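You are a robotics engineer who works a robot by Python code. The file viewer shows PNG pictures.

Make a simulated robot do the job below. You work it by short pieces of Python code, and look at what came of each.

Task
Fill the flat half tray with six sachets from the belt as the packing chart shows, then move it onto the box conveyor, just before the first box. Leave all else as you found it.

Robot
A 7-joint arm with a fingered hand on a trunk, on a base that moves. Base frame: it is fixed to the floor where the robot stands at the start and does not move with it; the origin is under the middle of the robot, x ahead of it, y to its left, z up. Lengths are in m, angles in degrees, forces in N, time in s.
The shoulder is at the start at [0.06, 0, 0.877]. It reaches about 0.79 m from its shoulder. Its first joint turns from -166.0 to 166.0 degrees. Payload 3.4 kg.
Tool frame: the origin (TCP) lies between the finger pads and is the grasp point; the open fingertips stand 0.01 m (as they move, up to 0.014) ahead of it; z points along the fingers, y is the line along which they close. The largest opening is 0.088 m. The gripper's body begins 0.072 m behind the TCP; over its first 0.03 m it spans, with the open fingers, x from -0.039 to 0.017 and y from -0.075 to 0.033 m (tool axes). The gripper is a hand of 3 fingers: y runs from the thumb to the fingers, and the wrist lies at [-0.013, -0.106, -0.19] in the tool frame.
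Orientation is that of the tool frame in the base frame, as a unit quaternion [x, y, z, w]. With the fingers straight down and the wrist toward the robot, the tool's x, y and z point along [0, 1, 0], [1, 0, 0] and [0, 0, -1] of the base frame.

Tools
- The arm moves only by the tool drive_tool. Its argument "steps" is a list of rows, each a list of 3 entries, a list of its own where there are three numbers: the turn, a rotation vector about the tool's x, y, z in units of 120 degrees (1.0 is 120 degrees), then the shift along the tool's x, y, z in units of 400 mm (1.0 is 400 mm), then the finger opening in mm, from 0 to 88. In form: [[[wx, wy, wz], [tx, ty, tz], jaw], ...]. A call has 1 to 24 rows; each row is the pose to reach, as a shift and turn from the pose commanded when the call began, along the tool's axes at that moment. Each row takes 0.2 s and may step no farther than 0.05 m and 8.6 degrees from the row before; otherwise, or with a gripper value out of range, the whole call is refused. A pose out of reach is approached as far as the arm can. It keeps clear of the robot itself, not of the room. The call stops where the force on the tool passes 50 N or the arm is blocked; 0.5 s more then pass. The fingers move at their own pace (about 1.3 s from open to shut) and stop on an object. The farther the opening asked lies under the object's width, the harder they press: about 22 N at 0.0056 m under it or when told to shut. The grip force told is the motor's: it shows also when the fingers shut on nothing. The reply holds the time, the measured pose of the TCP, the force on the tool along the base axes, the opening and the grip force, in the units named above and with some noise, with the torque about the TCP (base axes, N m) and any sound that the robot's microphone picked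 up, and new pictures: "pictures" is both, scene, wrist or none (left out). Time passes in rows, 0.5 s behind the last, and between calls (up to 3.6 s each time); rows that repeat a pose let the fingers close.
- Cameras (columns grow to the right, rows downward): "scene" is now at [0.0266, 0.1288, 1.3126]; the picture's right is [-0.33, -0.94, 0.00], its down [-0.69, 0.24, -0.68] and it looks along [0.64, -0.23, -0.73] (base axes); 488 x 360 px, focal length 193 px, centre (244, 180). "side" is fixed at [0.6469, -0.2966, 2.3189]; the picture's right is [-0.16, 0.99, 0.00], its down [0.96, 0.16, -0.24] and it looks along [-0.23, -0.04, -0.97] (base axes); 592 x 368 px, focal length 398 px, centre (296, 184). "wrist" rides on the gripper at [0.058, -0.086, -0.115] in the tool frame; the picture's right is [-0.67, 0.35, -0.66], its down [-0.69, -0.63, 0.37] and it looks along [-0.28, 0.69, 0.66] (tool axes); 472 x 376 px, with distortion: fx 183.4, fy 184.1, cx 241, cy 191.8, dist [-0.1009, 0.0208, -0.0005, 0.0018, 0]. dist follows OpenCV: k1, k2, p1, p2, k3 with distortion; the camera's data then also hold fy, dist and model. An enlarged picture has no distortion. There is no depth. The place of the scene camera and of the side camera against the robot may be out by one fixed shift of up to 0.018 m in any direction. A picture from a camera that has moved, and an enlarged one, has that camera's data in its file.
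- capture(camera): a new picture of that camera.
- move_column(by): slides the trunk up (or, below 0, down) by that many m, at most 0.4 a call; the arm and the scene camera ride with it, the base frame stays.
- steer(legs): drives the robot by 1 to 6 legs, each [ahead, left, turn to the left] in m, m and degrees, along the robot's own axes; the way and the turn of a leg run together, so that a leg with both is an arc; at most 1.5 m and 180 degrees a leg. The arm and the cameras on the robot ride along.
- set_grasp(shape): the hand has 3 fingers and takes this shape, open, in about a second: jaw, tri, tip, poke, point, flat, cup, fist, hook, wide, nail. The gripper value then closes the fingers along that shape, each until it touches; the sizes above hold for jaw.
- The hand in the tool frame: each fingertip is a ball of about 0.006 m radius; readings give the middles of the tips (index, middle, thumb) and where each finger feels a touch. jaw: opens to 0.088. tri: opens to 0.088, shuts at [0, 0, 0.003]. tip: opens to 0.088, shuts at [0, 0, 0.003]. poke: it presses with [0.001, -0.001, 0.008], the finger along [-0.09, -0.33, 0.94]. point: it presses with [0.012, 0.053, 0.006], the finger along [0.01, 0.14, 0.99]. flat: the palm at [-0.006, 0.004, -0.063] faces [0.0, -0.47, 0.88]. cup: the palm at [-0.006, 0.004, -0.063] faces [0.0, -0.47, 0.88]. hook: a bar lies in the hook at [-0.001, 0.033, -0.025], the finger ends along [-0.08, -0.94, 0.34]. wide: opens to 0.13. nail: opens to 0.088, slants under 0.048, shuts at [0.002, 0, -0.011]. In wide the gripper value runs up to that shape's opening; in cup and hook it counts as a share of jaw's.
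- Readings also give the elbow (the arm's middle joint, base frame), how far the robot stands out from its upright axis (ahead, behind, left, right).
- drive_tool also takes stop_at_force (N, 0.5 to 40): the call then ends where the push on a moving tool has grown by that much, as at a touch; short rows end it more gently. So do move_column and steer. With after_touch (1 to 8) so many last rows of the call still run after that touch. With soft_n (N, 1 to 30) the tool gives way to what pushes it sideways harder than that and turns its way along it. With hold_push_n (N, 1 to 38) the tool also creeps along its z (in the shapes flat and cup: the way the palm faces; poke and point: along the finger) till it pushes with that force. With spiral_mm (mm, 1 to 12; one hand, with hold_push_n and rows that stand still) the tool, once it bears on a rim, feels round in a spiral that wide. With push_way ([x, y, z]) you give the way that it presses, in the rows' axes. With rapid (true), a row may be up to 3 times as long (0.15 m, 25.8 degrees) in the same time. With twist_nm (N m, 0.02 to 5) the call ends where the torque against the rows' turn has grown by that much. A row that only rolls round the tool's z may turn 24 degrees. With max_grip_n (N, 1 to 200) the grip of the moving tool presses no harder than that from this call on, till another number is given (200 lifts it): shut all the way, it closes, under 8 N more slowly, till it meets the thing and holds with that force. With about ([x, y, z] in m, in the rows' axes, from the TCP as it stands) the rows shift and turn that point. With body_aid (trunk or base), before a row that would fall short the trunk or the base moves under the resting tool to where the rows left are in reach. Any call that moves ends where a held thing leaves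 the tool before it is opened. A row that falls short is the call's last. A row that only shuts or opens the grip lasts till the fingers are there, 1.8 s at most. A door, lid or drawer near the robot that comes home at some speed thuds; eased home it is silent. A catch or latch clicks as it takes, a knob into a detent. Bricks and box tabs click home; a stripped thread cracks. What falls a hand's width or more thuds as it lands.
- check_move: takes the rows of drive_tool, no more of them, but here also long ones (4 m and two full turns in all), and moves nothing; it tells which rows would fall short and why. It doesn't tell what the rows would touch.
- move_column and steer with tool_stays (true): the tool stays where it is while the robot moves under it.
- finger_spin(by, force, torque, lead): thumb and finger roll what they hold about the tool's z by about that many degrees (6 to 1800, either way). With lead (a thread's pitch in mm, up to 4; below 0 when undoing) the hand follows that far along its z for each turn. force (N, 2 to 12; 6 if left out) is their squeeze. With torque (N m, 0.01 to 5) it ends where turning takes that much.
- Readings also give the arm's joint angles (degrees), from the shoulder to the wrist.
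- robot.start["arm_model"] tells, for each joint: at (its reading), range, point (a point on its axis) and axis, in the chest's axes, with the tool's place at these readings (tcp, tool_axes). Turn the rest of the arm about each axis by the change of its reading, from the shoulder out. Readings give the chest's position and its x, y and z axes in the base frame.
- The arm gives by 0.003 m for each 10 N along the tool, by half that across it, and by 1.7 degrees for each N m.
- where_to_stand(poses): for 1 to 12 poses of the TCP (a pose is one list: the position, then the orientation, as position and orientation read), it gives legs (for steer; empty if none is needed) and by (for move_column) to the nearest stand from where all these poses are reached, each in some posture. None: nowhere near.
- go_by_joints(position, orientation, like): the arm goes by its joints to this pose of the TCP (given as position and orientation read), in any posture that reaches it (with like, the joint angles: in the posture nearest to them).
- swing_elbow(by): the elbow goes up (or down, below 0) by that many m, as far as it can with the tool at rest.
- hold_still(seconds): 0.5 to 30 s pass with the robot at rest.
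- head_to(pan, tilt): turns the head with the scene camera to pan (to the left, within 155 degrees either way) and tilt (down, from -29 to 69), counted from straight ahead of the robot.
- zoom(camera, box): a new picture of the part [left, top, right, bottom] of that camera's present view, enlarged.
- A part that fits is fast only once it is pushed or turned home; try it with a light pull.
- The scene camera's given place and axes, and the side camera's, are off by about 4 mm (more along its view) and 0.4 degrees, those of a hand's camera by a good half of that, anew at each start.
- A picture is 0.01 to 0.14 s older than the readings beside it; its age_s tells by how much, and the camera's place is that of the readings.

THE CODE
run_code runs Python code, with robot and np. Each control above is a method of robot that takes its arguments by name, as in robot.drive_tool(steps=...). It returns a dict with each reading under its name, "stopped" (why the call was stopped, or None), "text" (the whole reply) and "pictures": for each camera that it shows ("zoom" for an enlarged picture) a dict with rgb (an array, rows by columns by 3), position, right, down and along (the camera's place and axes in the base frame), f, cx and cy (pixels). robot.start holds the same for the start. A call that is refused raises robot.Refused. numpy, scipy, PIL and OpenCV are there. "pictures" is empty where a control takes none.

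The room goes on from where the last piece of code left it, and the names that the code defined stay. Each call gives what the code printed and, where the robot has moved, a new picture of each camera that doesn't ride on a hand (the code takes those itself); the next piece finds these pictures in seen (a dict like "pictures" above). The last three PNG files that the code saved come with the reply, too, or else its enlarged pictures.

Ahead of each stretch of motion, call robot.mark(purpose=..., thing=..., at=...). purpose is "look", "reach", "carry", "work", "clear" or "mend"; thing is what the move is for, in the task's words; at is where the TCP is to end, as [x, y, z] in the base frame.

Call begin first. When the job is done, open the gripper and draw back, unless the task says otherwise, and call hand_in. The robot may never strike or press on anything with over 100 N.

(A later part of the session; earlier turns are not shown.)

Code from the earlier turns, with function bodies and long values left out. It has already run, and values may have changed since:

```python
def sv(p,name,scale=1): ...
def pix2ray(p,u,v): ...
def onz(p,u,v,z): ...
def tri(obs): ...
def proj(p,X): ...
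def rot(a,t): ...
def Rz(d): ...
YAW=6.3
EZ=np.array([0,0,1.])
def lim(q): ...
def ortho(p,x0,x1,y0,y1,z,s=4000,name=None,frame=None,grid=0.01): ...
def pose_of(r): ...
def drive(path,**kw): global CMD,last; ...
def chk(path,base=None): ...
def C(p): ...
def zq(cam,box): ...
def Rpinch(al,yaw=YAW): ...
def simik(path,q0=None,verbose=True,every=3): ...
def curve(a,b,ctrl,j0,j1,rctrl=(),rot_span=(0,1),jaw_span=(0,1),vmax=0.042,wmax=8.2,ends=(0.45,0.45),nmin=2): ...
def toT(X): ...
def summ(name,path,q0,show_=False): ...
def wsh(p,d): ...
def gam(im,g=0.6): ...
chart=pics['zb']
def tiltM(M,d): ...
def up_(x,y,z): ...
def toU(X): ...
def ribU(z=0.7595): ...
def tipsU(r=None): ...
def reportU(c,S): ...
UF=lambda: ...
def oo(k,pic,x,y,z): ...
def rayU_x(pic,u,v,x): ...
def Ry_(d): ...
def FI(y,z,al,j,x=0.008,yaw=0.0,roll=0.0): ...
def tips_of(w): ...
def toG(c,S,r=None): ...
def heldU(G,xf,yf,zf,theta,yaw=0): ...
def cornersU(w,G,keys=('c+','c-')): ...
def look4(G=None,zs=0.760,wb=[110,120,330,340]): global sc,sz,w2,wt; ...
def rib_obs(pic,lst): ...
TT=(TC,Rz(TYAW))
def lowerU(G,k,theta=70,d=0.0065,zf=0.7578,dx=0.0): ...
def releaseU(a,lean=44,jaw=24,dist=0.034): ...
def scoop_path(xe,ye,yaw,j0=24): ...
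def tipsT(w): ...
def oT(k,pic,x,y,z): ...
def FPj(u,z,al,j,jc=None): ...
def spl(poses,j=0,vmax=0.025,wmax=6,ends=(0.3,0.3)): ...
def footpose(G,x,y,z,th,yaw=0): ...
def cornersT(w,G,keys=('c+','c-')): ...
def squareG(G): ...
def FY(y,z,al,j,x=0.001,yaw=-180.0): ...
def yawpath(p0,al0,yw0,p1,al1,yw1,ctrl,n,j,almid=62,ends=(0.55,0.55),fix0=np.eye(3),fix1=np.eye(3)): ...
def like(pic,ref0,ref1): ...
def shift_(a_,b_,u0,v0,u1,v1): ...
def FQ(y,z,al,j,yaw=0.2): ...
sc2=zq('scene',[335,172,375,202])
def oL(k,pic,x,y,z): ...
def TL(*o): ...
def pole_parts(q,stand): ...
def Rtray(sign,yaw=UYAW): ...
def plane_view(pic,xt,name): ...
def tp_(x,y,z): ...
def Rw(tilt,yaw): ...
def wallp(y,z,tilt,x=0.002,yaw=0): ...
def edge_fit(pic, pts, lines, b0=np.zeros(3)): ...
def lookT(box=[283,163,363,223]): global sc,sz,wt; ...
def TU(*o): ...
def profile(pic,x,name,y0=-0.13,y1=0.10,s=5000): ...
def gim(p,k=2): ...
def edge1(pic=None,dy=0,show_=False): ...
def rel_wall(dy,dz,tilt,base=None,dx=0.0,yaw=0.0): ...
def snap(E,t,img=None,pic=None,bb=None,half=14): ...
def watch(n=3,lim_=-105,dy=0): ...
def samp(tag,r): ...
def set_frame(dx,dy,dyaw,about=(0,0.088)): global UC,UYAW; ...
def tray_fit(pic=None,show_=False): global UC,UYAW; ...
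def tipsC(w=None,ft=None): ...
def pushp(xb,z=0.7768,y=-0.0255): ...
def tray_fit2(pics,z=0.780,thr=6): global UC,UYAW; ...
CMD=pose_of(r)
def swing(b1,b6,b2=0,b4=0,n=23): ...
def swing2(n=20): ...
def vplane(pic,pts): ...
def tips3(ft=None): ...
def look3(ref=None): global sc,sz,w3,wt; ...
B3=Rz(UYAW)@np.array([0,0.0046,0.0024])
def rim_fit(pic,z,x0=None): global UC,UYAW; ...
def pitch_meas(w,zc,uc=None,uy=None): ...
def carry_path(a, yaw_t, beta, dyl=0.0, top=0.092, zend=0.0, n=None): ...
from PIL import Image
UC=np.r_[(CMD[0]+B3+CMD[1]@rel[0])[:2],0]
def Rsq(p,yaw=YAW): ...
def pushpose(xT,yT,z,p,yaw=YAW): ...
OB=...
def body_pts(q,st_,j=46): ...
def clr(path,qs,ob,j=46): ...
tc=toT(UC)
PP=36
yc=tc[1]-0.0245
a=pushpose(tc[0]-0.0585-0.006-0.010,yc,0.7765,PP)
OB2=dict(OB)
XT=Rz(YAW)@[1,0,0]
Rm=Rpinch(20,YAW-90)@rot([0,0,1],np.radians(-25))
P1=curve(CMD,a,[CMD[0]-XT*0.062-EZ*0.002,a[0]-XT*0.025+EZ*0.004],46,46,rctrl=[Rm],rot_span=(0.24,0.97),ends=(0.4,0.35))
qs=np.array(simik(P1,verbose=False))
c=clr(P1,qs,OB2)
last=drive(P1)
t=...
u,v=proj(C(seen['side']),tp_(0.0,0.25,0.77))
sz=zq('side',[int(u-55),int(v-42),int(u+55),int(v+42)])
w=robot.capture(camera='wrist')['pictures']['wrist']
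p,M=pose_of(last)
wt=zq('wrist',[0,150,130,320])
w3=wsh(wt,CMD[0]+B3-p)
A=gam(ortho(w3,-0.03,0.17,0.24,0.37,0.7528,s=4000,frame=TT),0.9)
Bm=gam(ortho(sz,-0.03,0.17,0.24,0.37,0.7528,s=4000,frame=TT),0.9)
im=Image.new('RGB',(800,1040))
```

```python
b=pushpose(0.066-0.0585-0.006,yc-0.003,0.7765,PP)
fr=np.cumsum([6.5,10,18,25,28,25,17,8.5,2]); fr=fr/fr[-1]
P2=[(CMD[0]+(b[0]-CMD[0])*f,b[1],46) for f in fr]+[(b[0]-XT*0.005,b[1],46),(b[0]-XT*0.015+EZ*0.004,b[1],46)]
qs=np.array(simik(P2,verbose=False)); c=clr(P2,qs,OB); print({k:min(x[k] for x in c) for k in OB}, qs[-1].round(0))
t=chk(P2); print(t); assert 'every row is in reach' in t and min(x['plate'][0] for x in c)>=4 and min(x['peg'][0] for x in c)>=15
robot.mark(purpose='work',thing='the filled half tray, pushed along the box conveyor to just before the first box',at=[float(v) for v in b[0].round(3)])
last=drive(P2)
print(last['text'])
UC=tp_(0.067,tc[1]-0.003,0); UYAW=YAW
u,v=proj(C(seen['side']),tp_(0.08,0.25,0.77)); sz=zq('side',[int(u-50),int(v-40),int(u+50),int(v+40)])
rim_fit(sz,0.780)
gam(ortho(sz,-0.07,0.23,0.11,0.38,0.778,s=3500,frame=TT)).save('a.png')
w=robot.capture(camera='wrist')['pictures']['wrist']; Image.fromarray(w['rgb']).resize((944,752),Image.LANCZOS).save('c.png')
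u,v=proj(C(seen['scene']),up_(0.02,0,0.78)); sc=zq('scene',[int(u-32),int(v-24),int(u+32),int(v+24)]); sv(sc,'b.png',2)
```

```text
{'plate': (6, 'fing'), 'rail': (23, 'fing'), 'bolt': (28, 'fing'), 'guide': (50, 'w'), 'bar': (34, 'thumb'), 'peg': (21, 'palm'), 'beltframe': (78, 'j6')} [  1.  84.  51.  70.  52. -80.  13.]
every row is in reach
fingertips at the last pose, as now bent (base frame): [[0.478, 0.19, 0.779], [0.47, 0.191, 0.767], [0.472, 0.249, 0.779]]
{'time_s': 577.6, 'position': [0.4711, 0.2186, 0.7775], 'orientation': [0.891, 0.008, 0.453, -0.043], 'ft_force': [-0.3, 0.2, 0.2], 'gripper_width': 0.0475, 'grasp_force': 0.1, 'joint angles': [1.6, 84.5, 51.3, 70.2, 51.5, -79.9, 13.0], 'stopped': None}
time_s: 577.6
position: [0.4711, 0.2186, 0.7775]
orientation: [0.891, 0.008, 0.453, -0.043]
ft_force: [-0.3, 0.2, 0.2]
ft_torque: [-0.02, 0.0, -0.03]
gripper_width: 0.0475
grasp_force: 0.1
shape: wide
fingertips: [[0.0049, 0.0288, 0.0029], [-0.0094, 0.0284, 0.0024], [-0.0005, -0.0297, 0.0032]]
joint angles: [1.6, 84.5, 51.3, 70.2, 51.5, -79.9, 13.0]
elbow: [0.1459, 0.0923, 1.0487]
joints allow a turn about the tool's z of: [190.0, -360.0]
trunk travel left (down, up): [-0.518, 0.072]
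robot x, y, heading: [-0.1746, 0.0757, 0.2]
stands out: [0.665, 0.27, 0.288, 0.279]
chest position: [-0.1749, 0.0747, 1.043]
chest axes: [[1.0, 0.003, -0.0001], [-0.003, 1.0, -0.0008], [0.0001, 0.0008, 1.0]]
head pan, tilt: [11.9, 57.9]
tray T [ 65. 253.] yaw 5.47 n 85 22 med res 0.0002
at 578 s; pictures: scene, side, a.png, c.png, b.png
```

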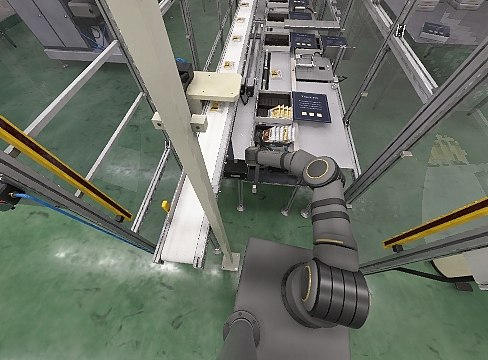

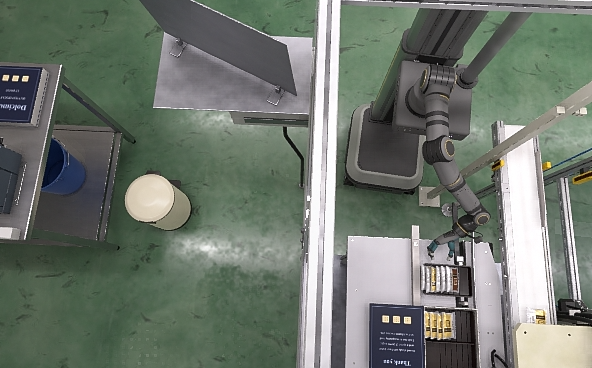

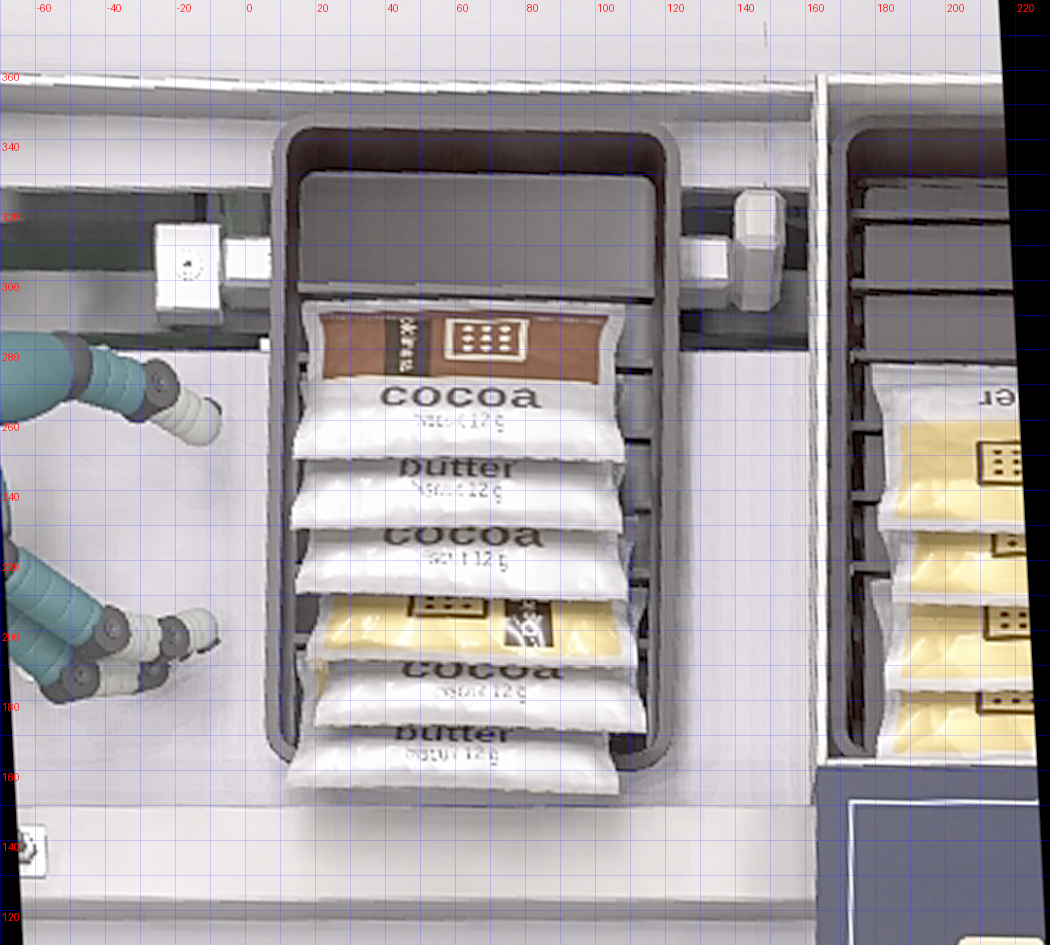

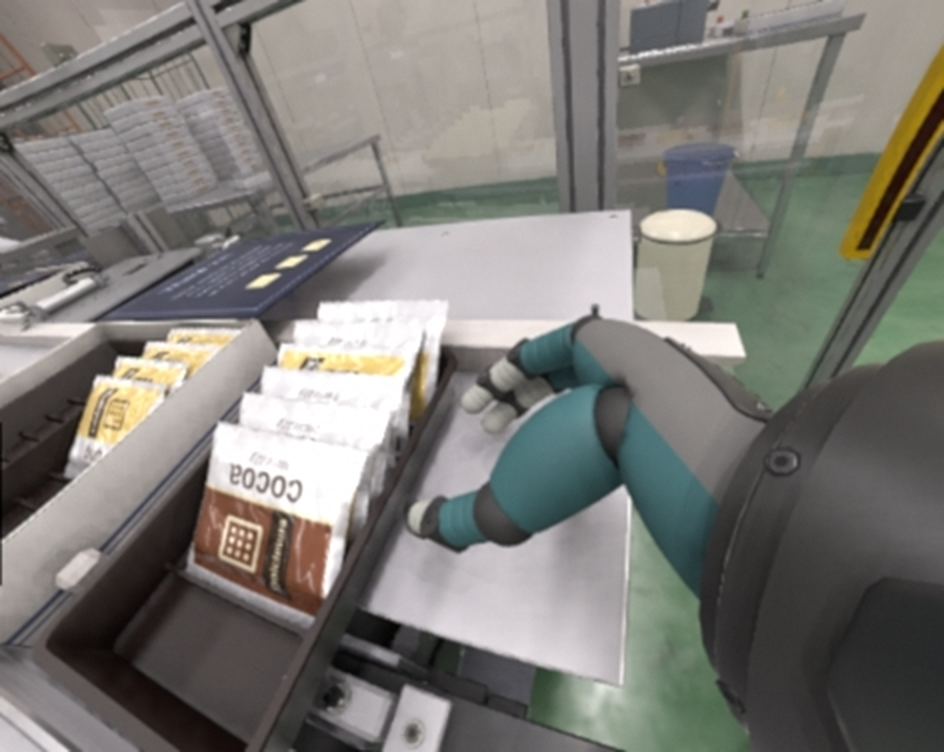

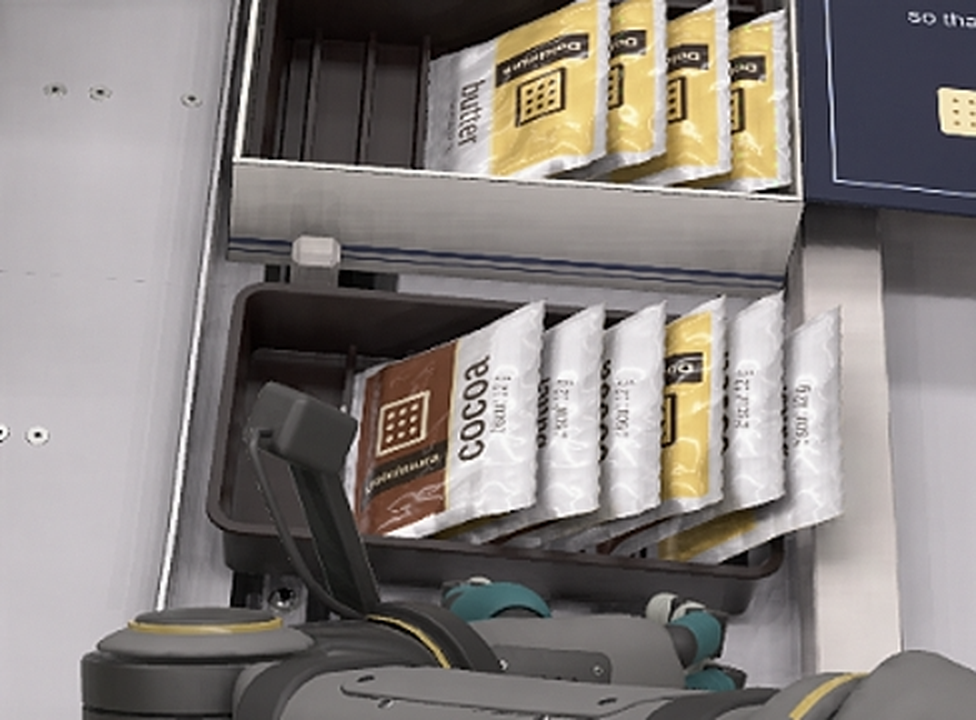

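```python
cands=[]
for k,v in list(globals().items()):
    if isinstance(v,dict) and 'rgb' in v and 'along' in v:
        al=np.array(v['along'])
        if abs(v['position'][2]-1.31)<0.15 and al[1]<-0.6: cands.append((k,v['rgb'].shape,round(float(v['f'])),np.round(v['position'],2),al.round(2)))
for c_ in cands: print(c_)
sv(sc2,'a.png',2)
best=sorted(cands,key=lambda c:-c[2])
sv(globals()[best[0][0]],'b.png',2)
if len(best)>1: sv(globals()[best[1][0]],'c.png',2)
```

```text
('zb', (360, 488, 3), 408, array([-0.08,  0.05,  1.36]), array([-0.16, -0.93, -0.34]))
('zb_', (360, 488, 3), 408, array([-0.08,  0.05,  1.36]), array([-0.16, -0.93, -0.34]))
('chart', (360, 488, 3), 408, array([-0.08,  0.05,  1.36]), array([-0.16, -0.93, -0.34]))
('ch', (360, 488, 3), 408, array([-0.08,  0.05,  1.36]), array([-0.16, -0.93, -0.34]))
at 578 s; pictures: a.png, b.png, c.png
```

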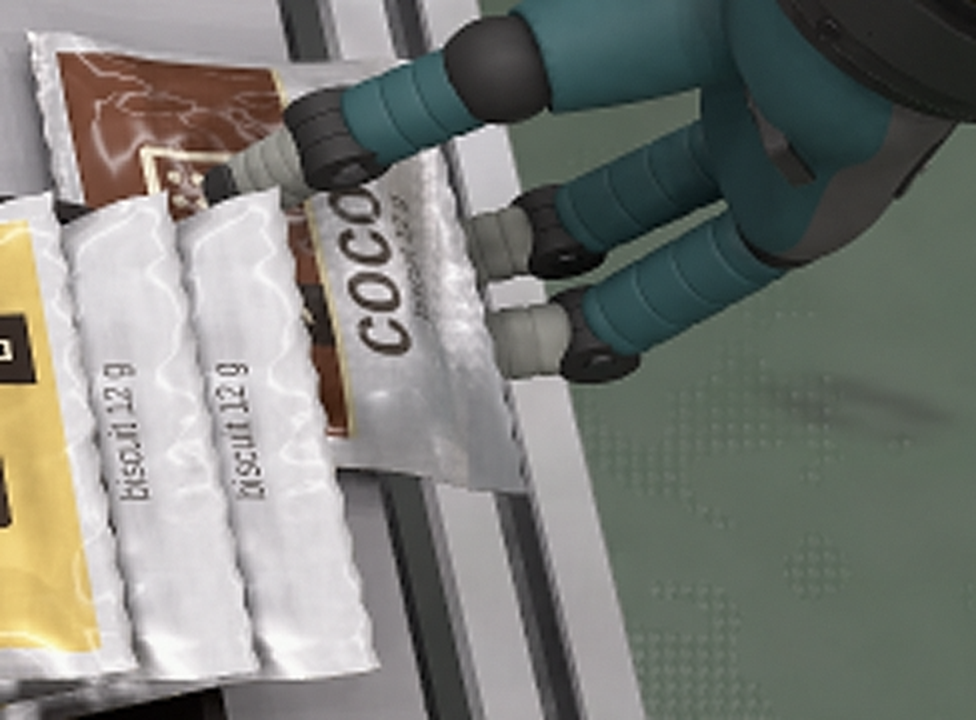

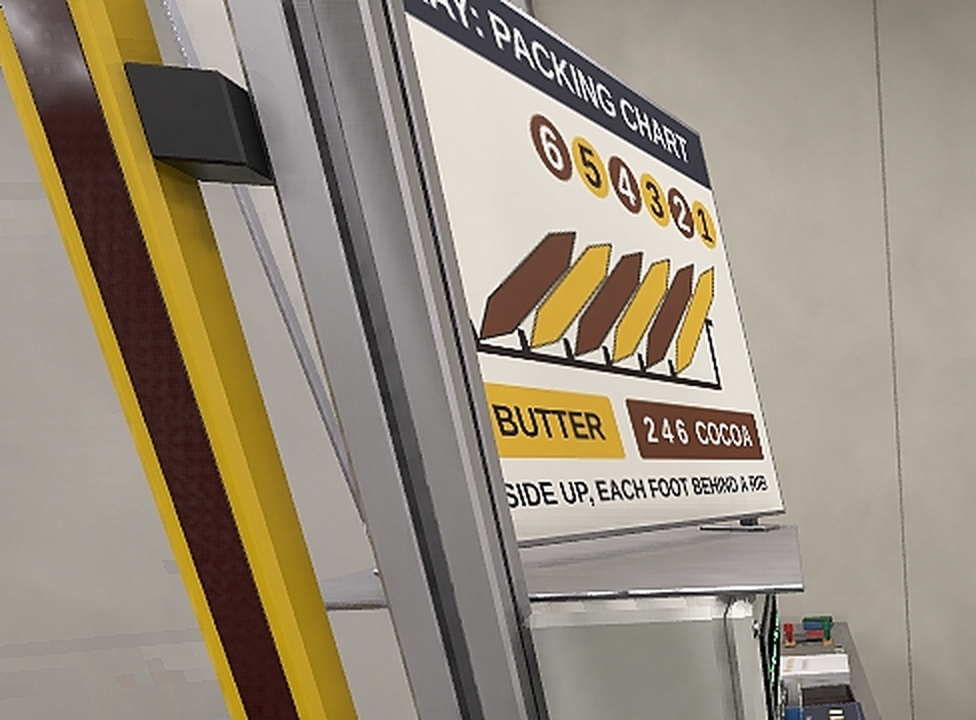

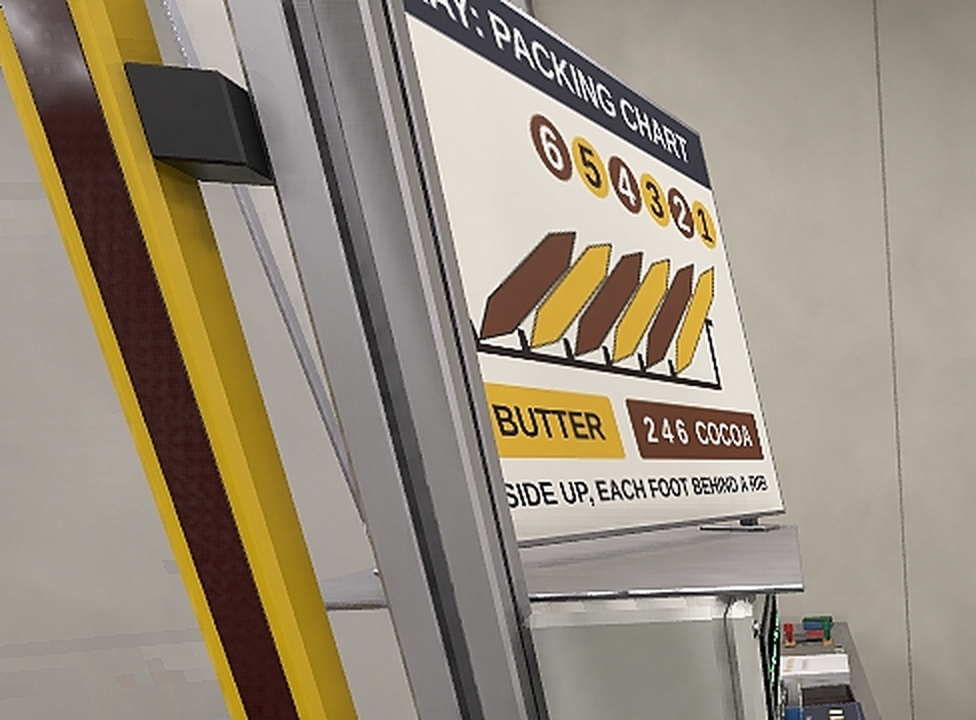

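```python
e=(CMD[0]+Rz(YAW)@[-0.075,-0.015,0]+EZ*0.135,CMD[1])
P3=curve(CMD,e,[CMD[0]+Rz(YAW)@[-0.035,0,0]+EZ*0.03],46,88,jaw_span=(0.35,1.0),ends=(0.5,0.35))
qs=summ('out',P3,np.array(last['joint angles'])); c=clr(P3,qs,OB); print({k:min(x[k] for x in c) for k in OB})
t=chk(P3); print(t); assert 'every row is in reach' in t and min(min(v[0] for v in x.values()) for x in c)>=8
robot.mark(purpose='clear',thing='the filled half tray on the box conveyor',at=[float(v) for v in e[0].round(3)])
last=drive(P3)
u,v=proj(C(seen['side']),tp_(0.08,0.25,0.77)); sz=zq('side',[int(u-50),int(v-40),int(u+50),int(v+40)])
rim_fit(sz,0.780)
gam(ortho(sz,-0.07,0.23,0.11,0.38,0.778,s=3500,frame=TT)).save('a.png')
p,M=pose_of(last); ww=robot.capture(camera='wrist')['pictures']['wrist']; u,v=proj(C(ww),up_(0,0,0.78)); print(u,v)
u=int(np.clip(u,75,397)); v=int(np.clip(v,60,316)); wt=zq('wrist',[u-75,v-60,u+75,v+60]); sv(wt,'c.png',2)
u,v=proj(C(seen['scene']),up_(0.02,0,0.78)); sc=zq('scene',[int(u-32),int(v-24),int(u+32),int(v+24)]); sv(sc,'b.png',2)
```

```text
out 6 end [ 19.  61.  64. 104.  62. -91.  14.] lim 24 err 0.0000 pole 0.134 self 0.013 dq 8
{'plate': (22, 'fing'), 'rail': (27, 'fing'), 'bolt': (28, 'fing'), 'guide': (62, 'palm'), 'bar': (58, 'palm'), 'peg': (67, 'j6'), 'beltframe': (90, 'j6')}
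every row is in reach
fingertips at the last pose, as now bent (base frame): [[0.405, 0.167, 0.914], [0.397, 0.167, 0.902], [0.399, 0.225, 0.914]]
{'time_s': 579.3, 'position': [0.3968, 0.1956, 0.9097], 'orientation': [0.891, 0.008, 0.453, -0.043], 'ft_force': [-0.2, 0.1, -0.5], 'gripper_width': 0.0887, 'grasp_force': 0.1, 'joint angles': [18.4, 61.7, 64.5, 104.0, 61.4, -91.2, 14.9], 'stopped': None}
tray T [ 65. 253.] yaw 5.47 n 80 22 med res 0.00024
142.6226937241284 291.6055918700923
at 579 s; pictures: scene, side, a.png, c.png, b.png
```

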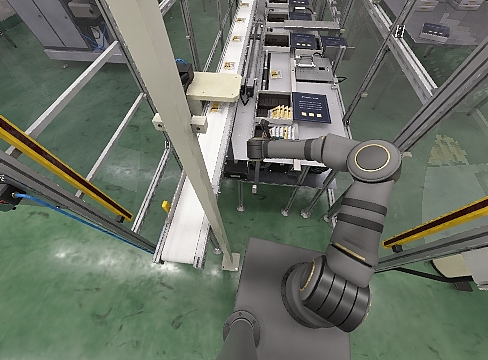

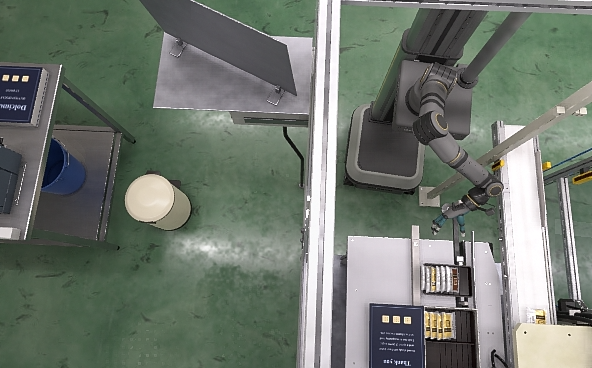

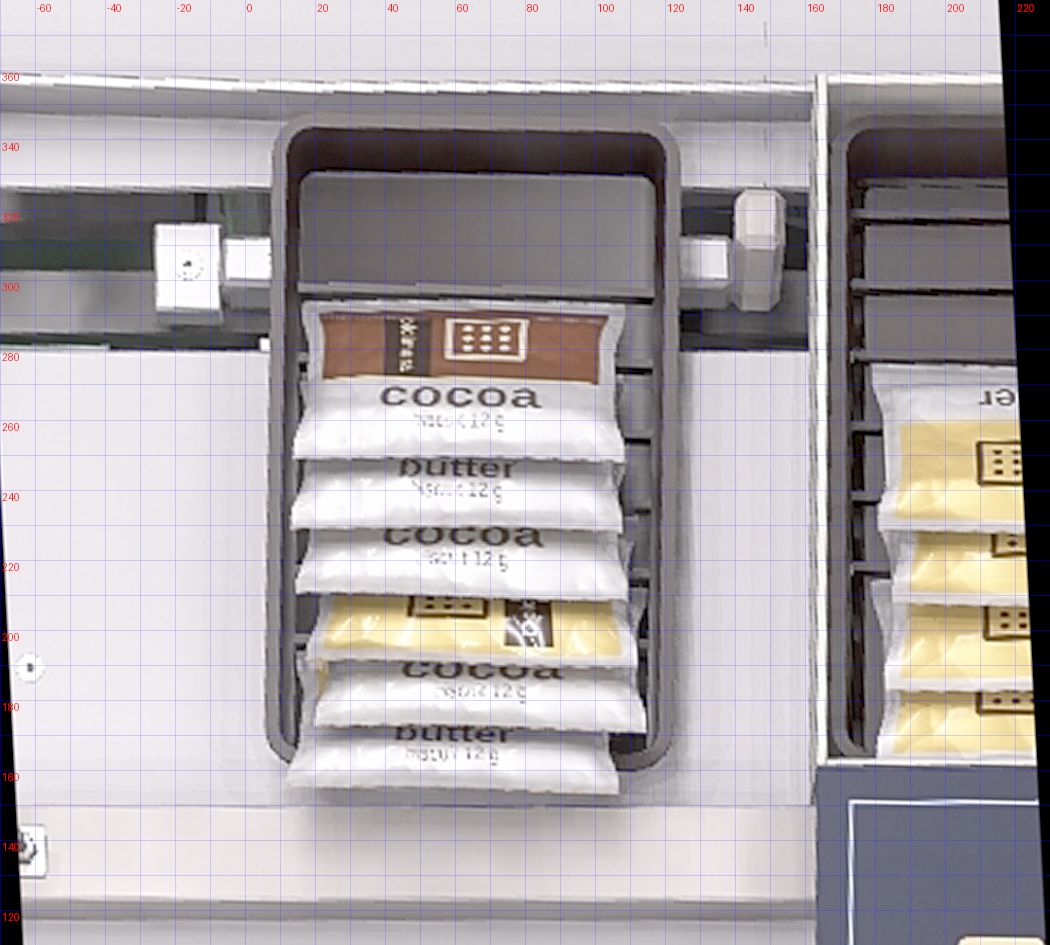

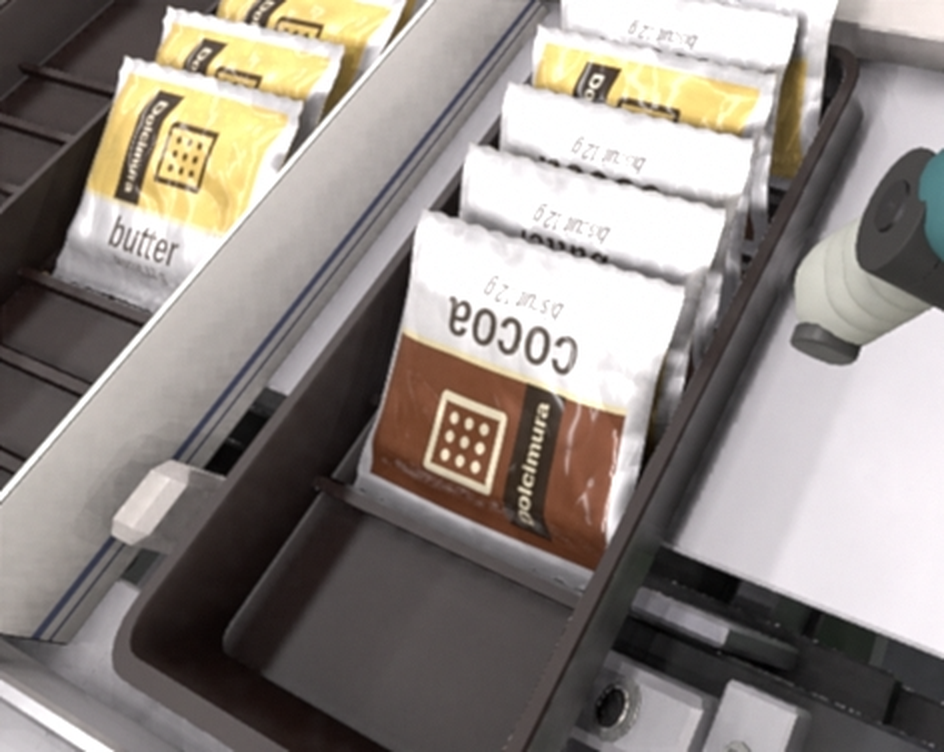

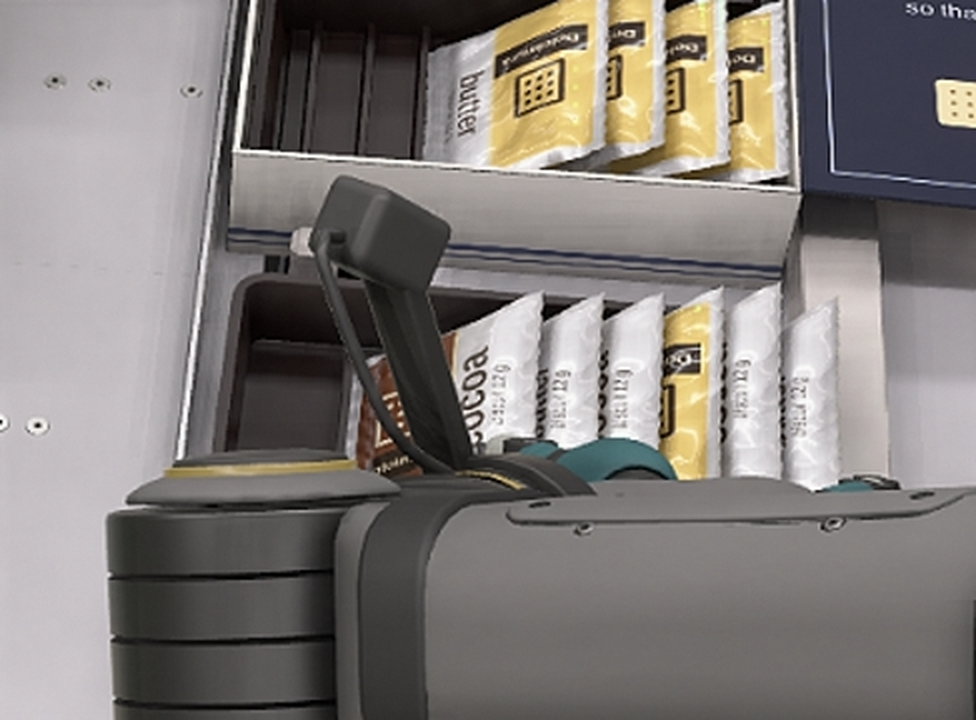

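```python
cq=chart; sdp=seen['side']
def ray(p,u,v): return np.array(p['position']),pix2ray(p,u,v)
# post edge that hid the word
o,d=ray(cq,510/2,495/2)
for y in (-0.24,-0.27,-0.30,-0.33): print('post edge',(o+d*(y-o[1])/d[1]).round(3))
# chart corners: far bottom corner by two views, near bottom corner on the same height
Xf=tri([(cq,785/2,513/2),(sdp,164,32)]); print('far bottom',Xf)
Xn=onz(sdp,296,95,Xf[0][2]); print('near bottom',Xn.round(3))
Xt=tri([(cq,700/2,131/2),(sdp,131,-12)]); 
n=np.cross(Xn-Xf[0],EZ); n/=np.linalg.norm(n)
Xs=o+d*((Xf[0]-o)@n)/(d@n); print('start of SIDE',Xs.round(3))
cam=np.array(seen['scene']['position']); print(cam)
for X in (Xs,Xn):
    dd=X-cam; print('pan',np.degrees(np.arctan2(dd[1],dd[0])).round(0),'tilt',np.degrees(-np.arctan2(dd[2],np.hypot(*dd[:2]))).round(0),[(cam+dd*(y-cam[1])/dd[1]).round(3) for y in (-0.27,-0.30)])
```

```text
post edge [ 0.034 -0.24   1.354]
post edge [ 0.046 -0.27   1.353]
post edge [ 0.058 -0.3    1.352]
post edge [ 0.07  -0.33   1.351]
far bottom (array([ 0.0185, -0.7826,  1.3163]), array([0.0069, 0.0069]))
near bottom [ 0.159 -0.376  1.316]
start of SIDE [ 0.126 -0.473  1.347]
[-0.1585  0.2482  1.4665]
pan -68.0 tilt 9.0 [array([ 0.046, -0.27 ,  1.38 ]), array([ 0.058, -0.3  ,  1.375])]
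pan -63.0 tilt 12.0 [array([ 0.105, -0.27 ,  1.342]), array([ 0.12 , -0.3  ,  1.335])]
at 579 s; pictures: none, as the robot has not moved
```

```python
fin_scene=seen['scene']
robot.mark(purpose='look',thing='packing chart',at=[float(v) for v in CMD[0].round(3)])
r=robot.head_to(pan=-98,tilt=15); p=r['pictures']['scene']
pts=np.array([proj(p,X) for X in (Xn,Xf[0],Xn+EZ*0.33,Xf[0]+EZ*0.33)]); lo=pts.min(0)-6; hi=pts.max(0)+6; print(lo,hi)
zc_=robot.zoom(camera='scene',box=[int(max(lo[0],0)),int(max(lo[1],0)),int(hi[0]),int(hi[1])])['pictures']['zoom']; sv(zc_,'a.png',2)
u,v=proj(p,Xs); zd=robot.zoom(camera='scene',box=[int(max(u-30,0)),int(v-25),int(u+45),int(v+20)])['pictures']['zoom']; sv(zd,'b.png',2)
```

```text
[ 6.6481 69.307 ] [165.466  227.9378]
at 582 s; pictures: scene, side, a.png, b.png
```

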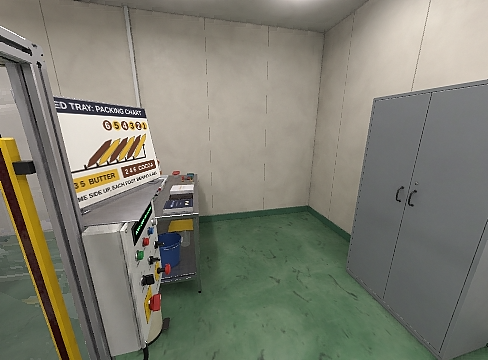

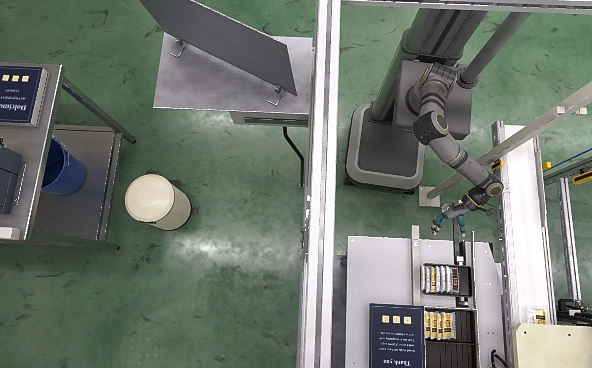

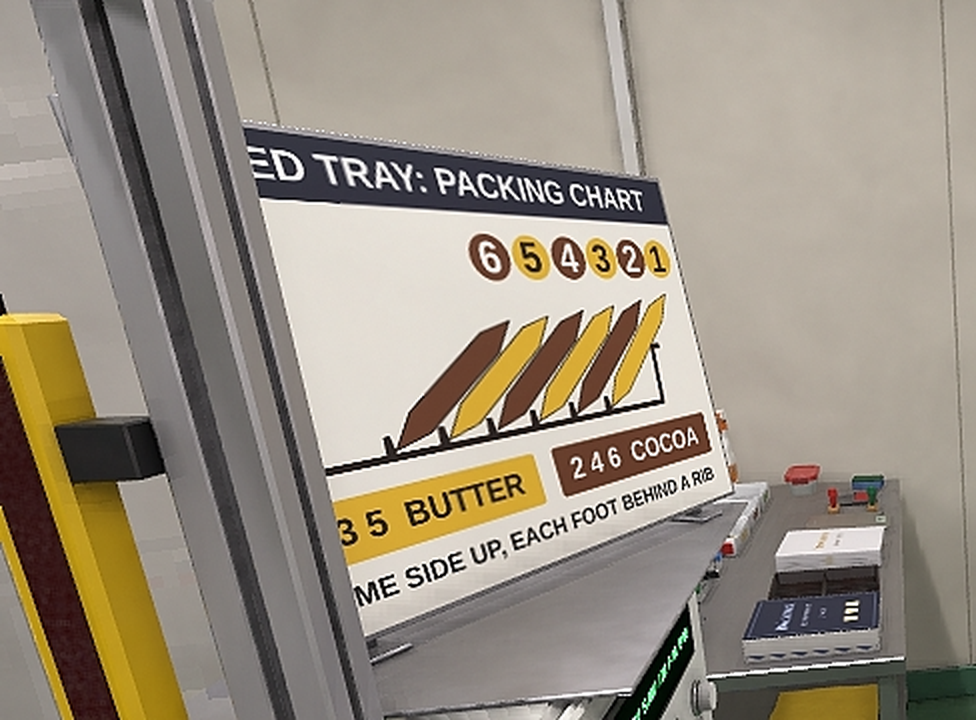

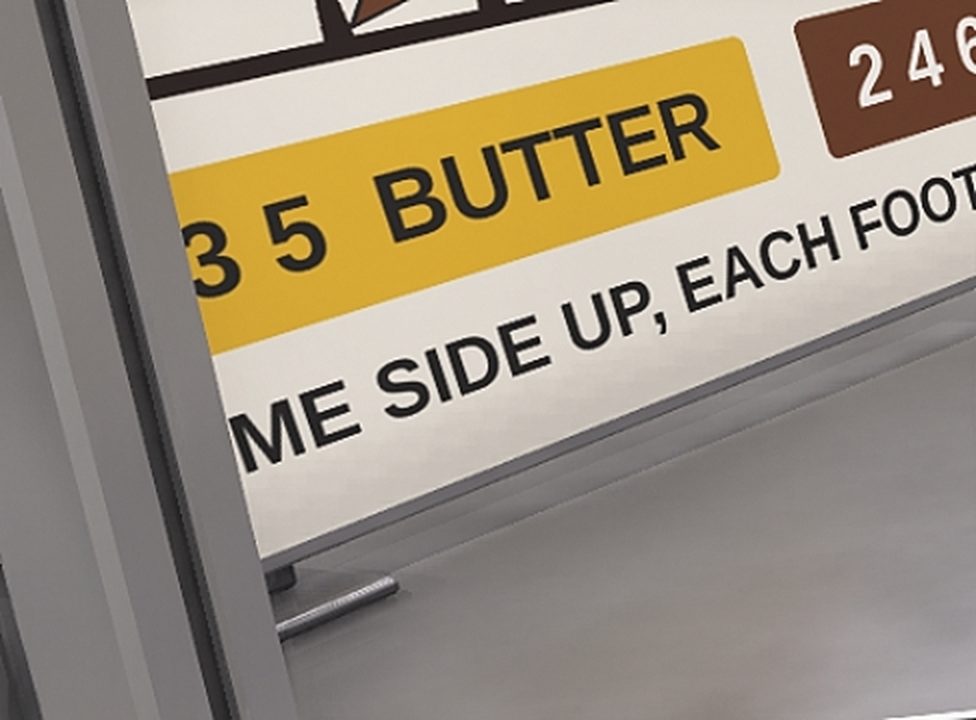

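```python
u,v=proj(C(seen['side']),tp_(0.08,0.25,0.77)); sz=zq('side',[int(u-50),int(v-40),int(u+50),int(v+40)])
rim_fit(sz,0.780)
sv(zq('side',[330,180,592,368]),'a.png',2)
first=robot.start['pictures']['side']['rgb']; now=robot.capture(camera='side')['pictures']['side']['rgb']
Image.fromarray(np.vstack([first,now])).resize((888,1104),Image.LANCZOS).save('b.png')
```

```text
tray T [ 65. 253.] yaw 5.5 n 80 22 med res 0.0002
at 582 s; pictures: a.png, b.png
```

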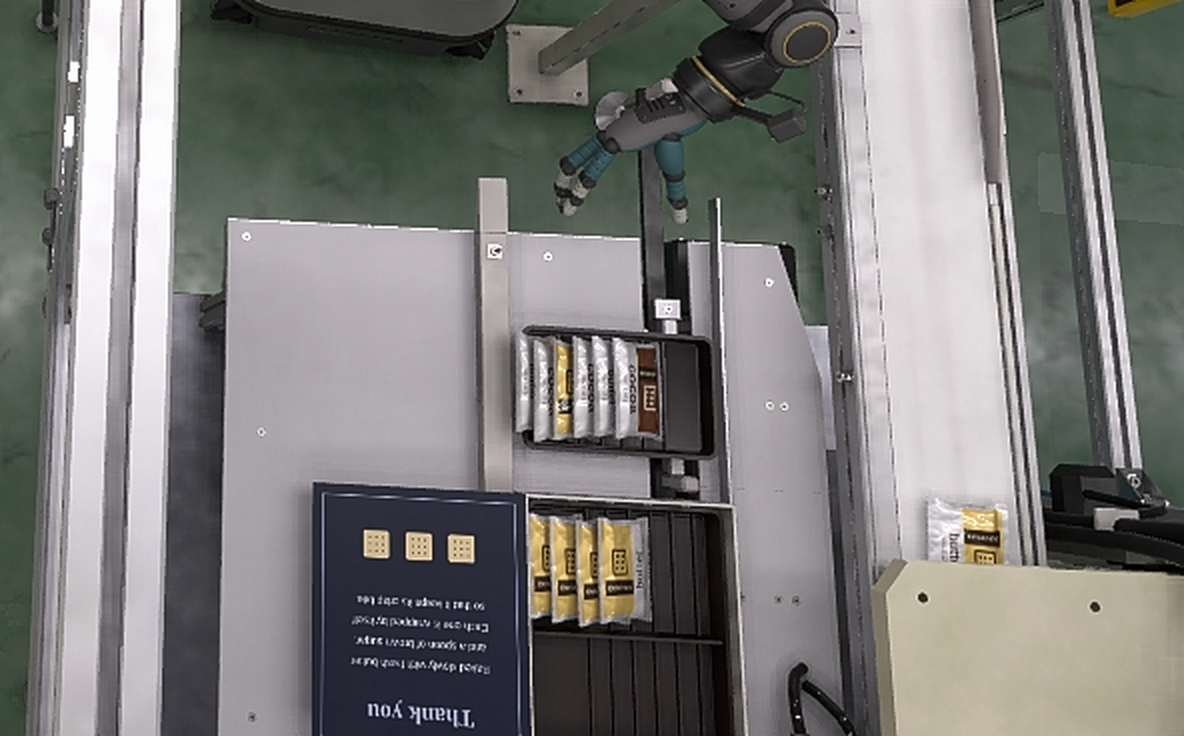

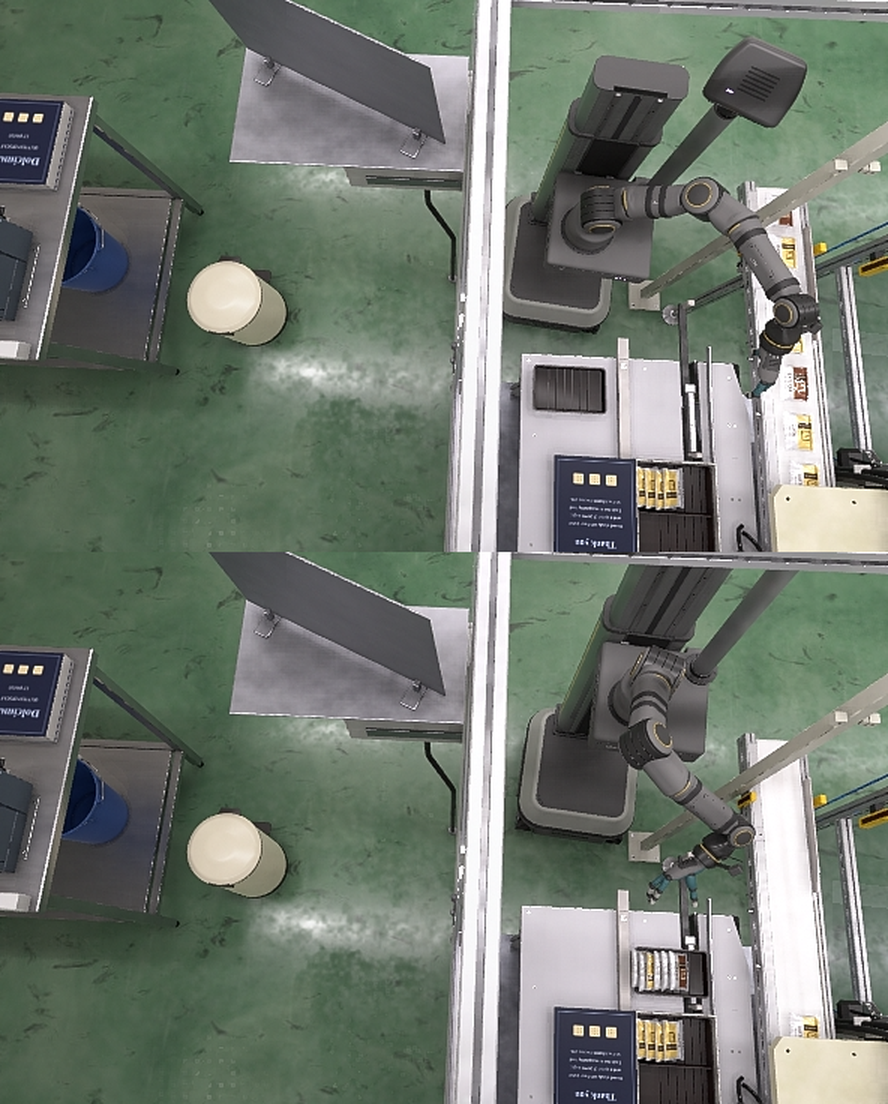

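Request:
hand_in()

```text
Handed in.
```

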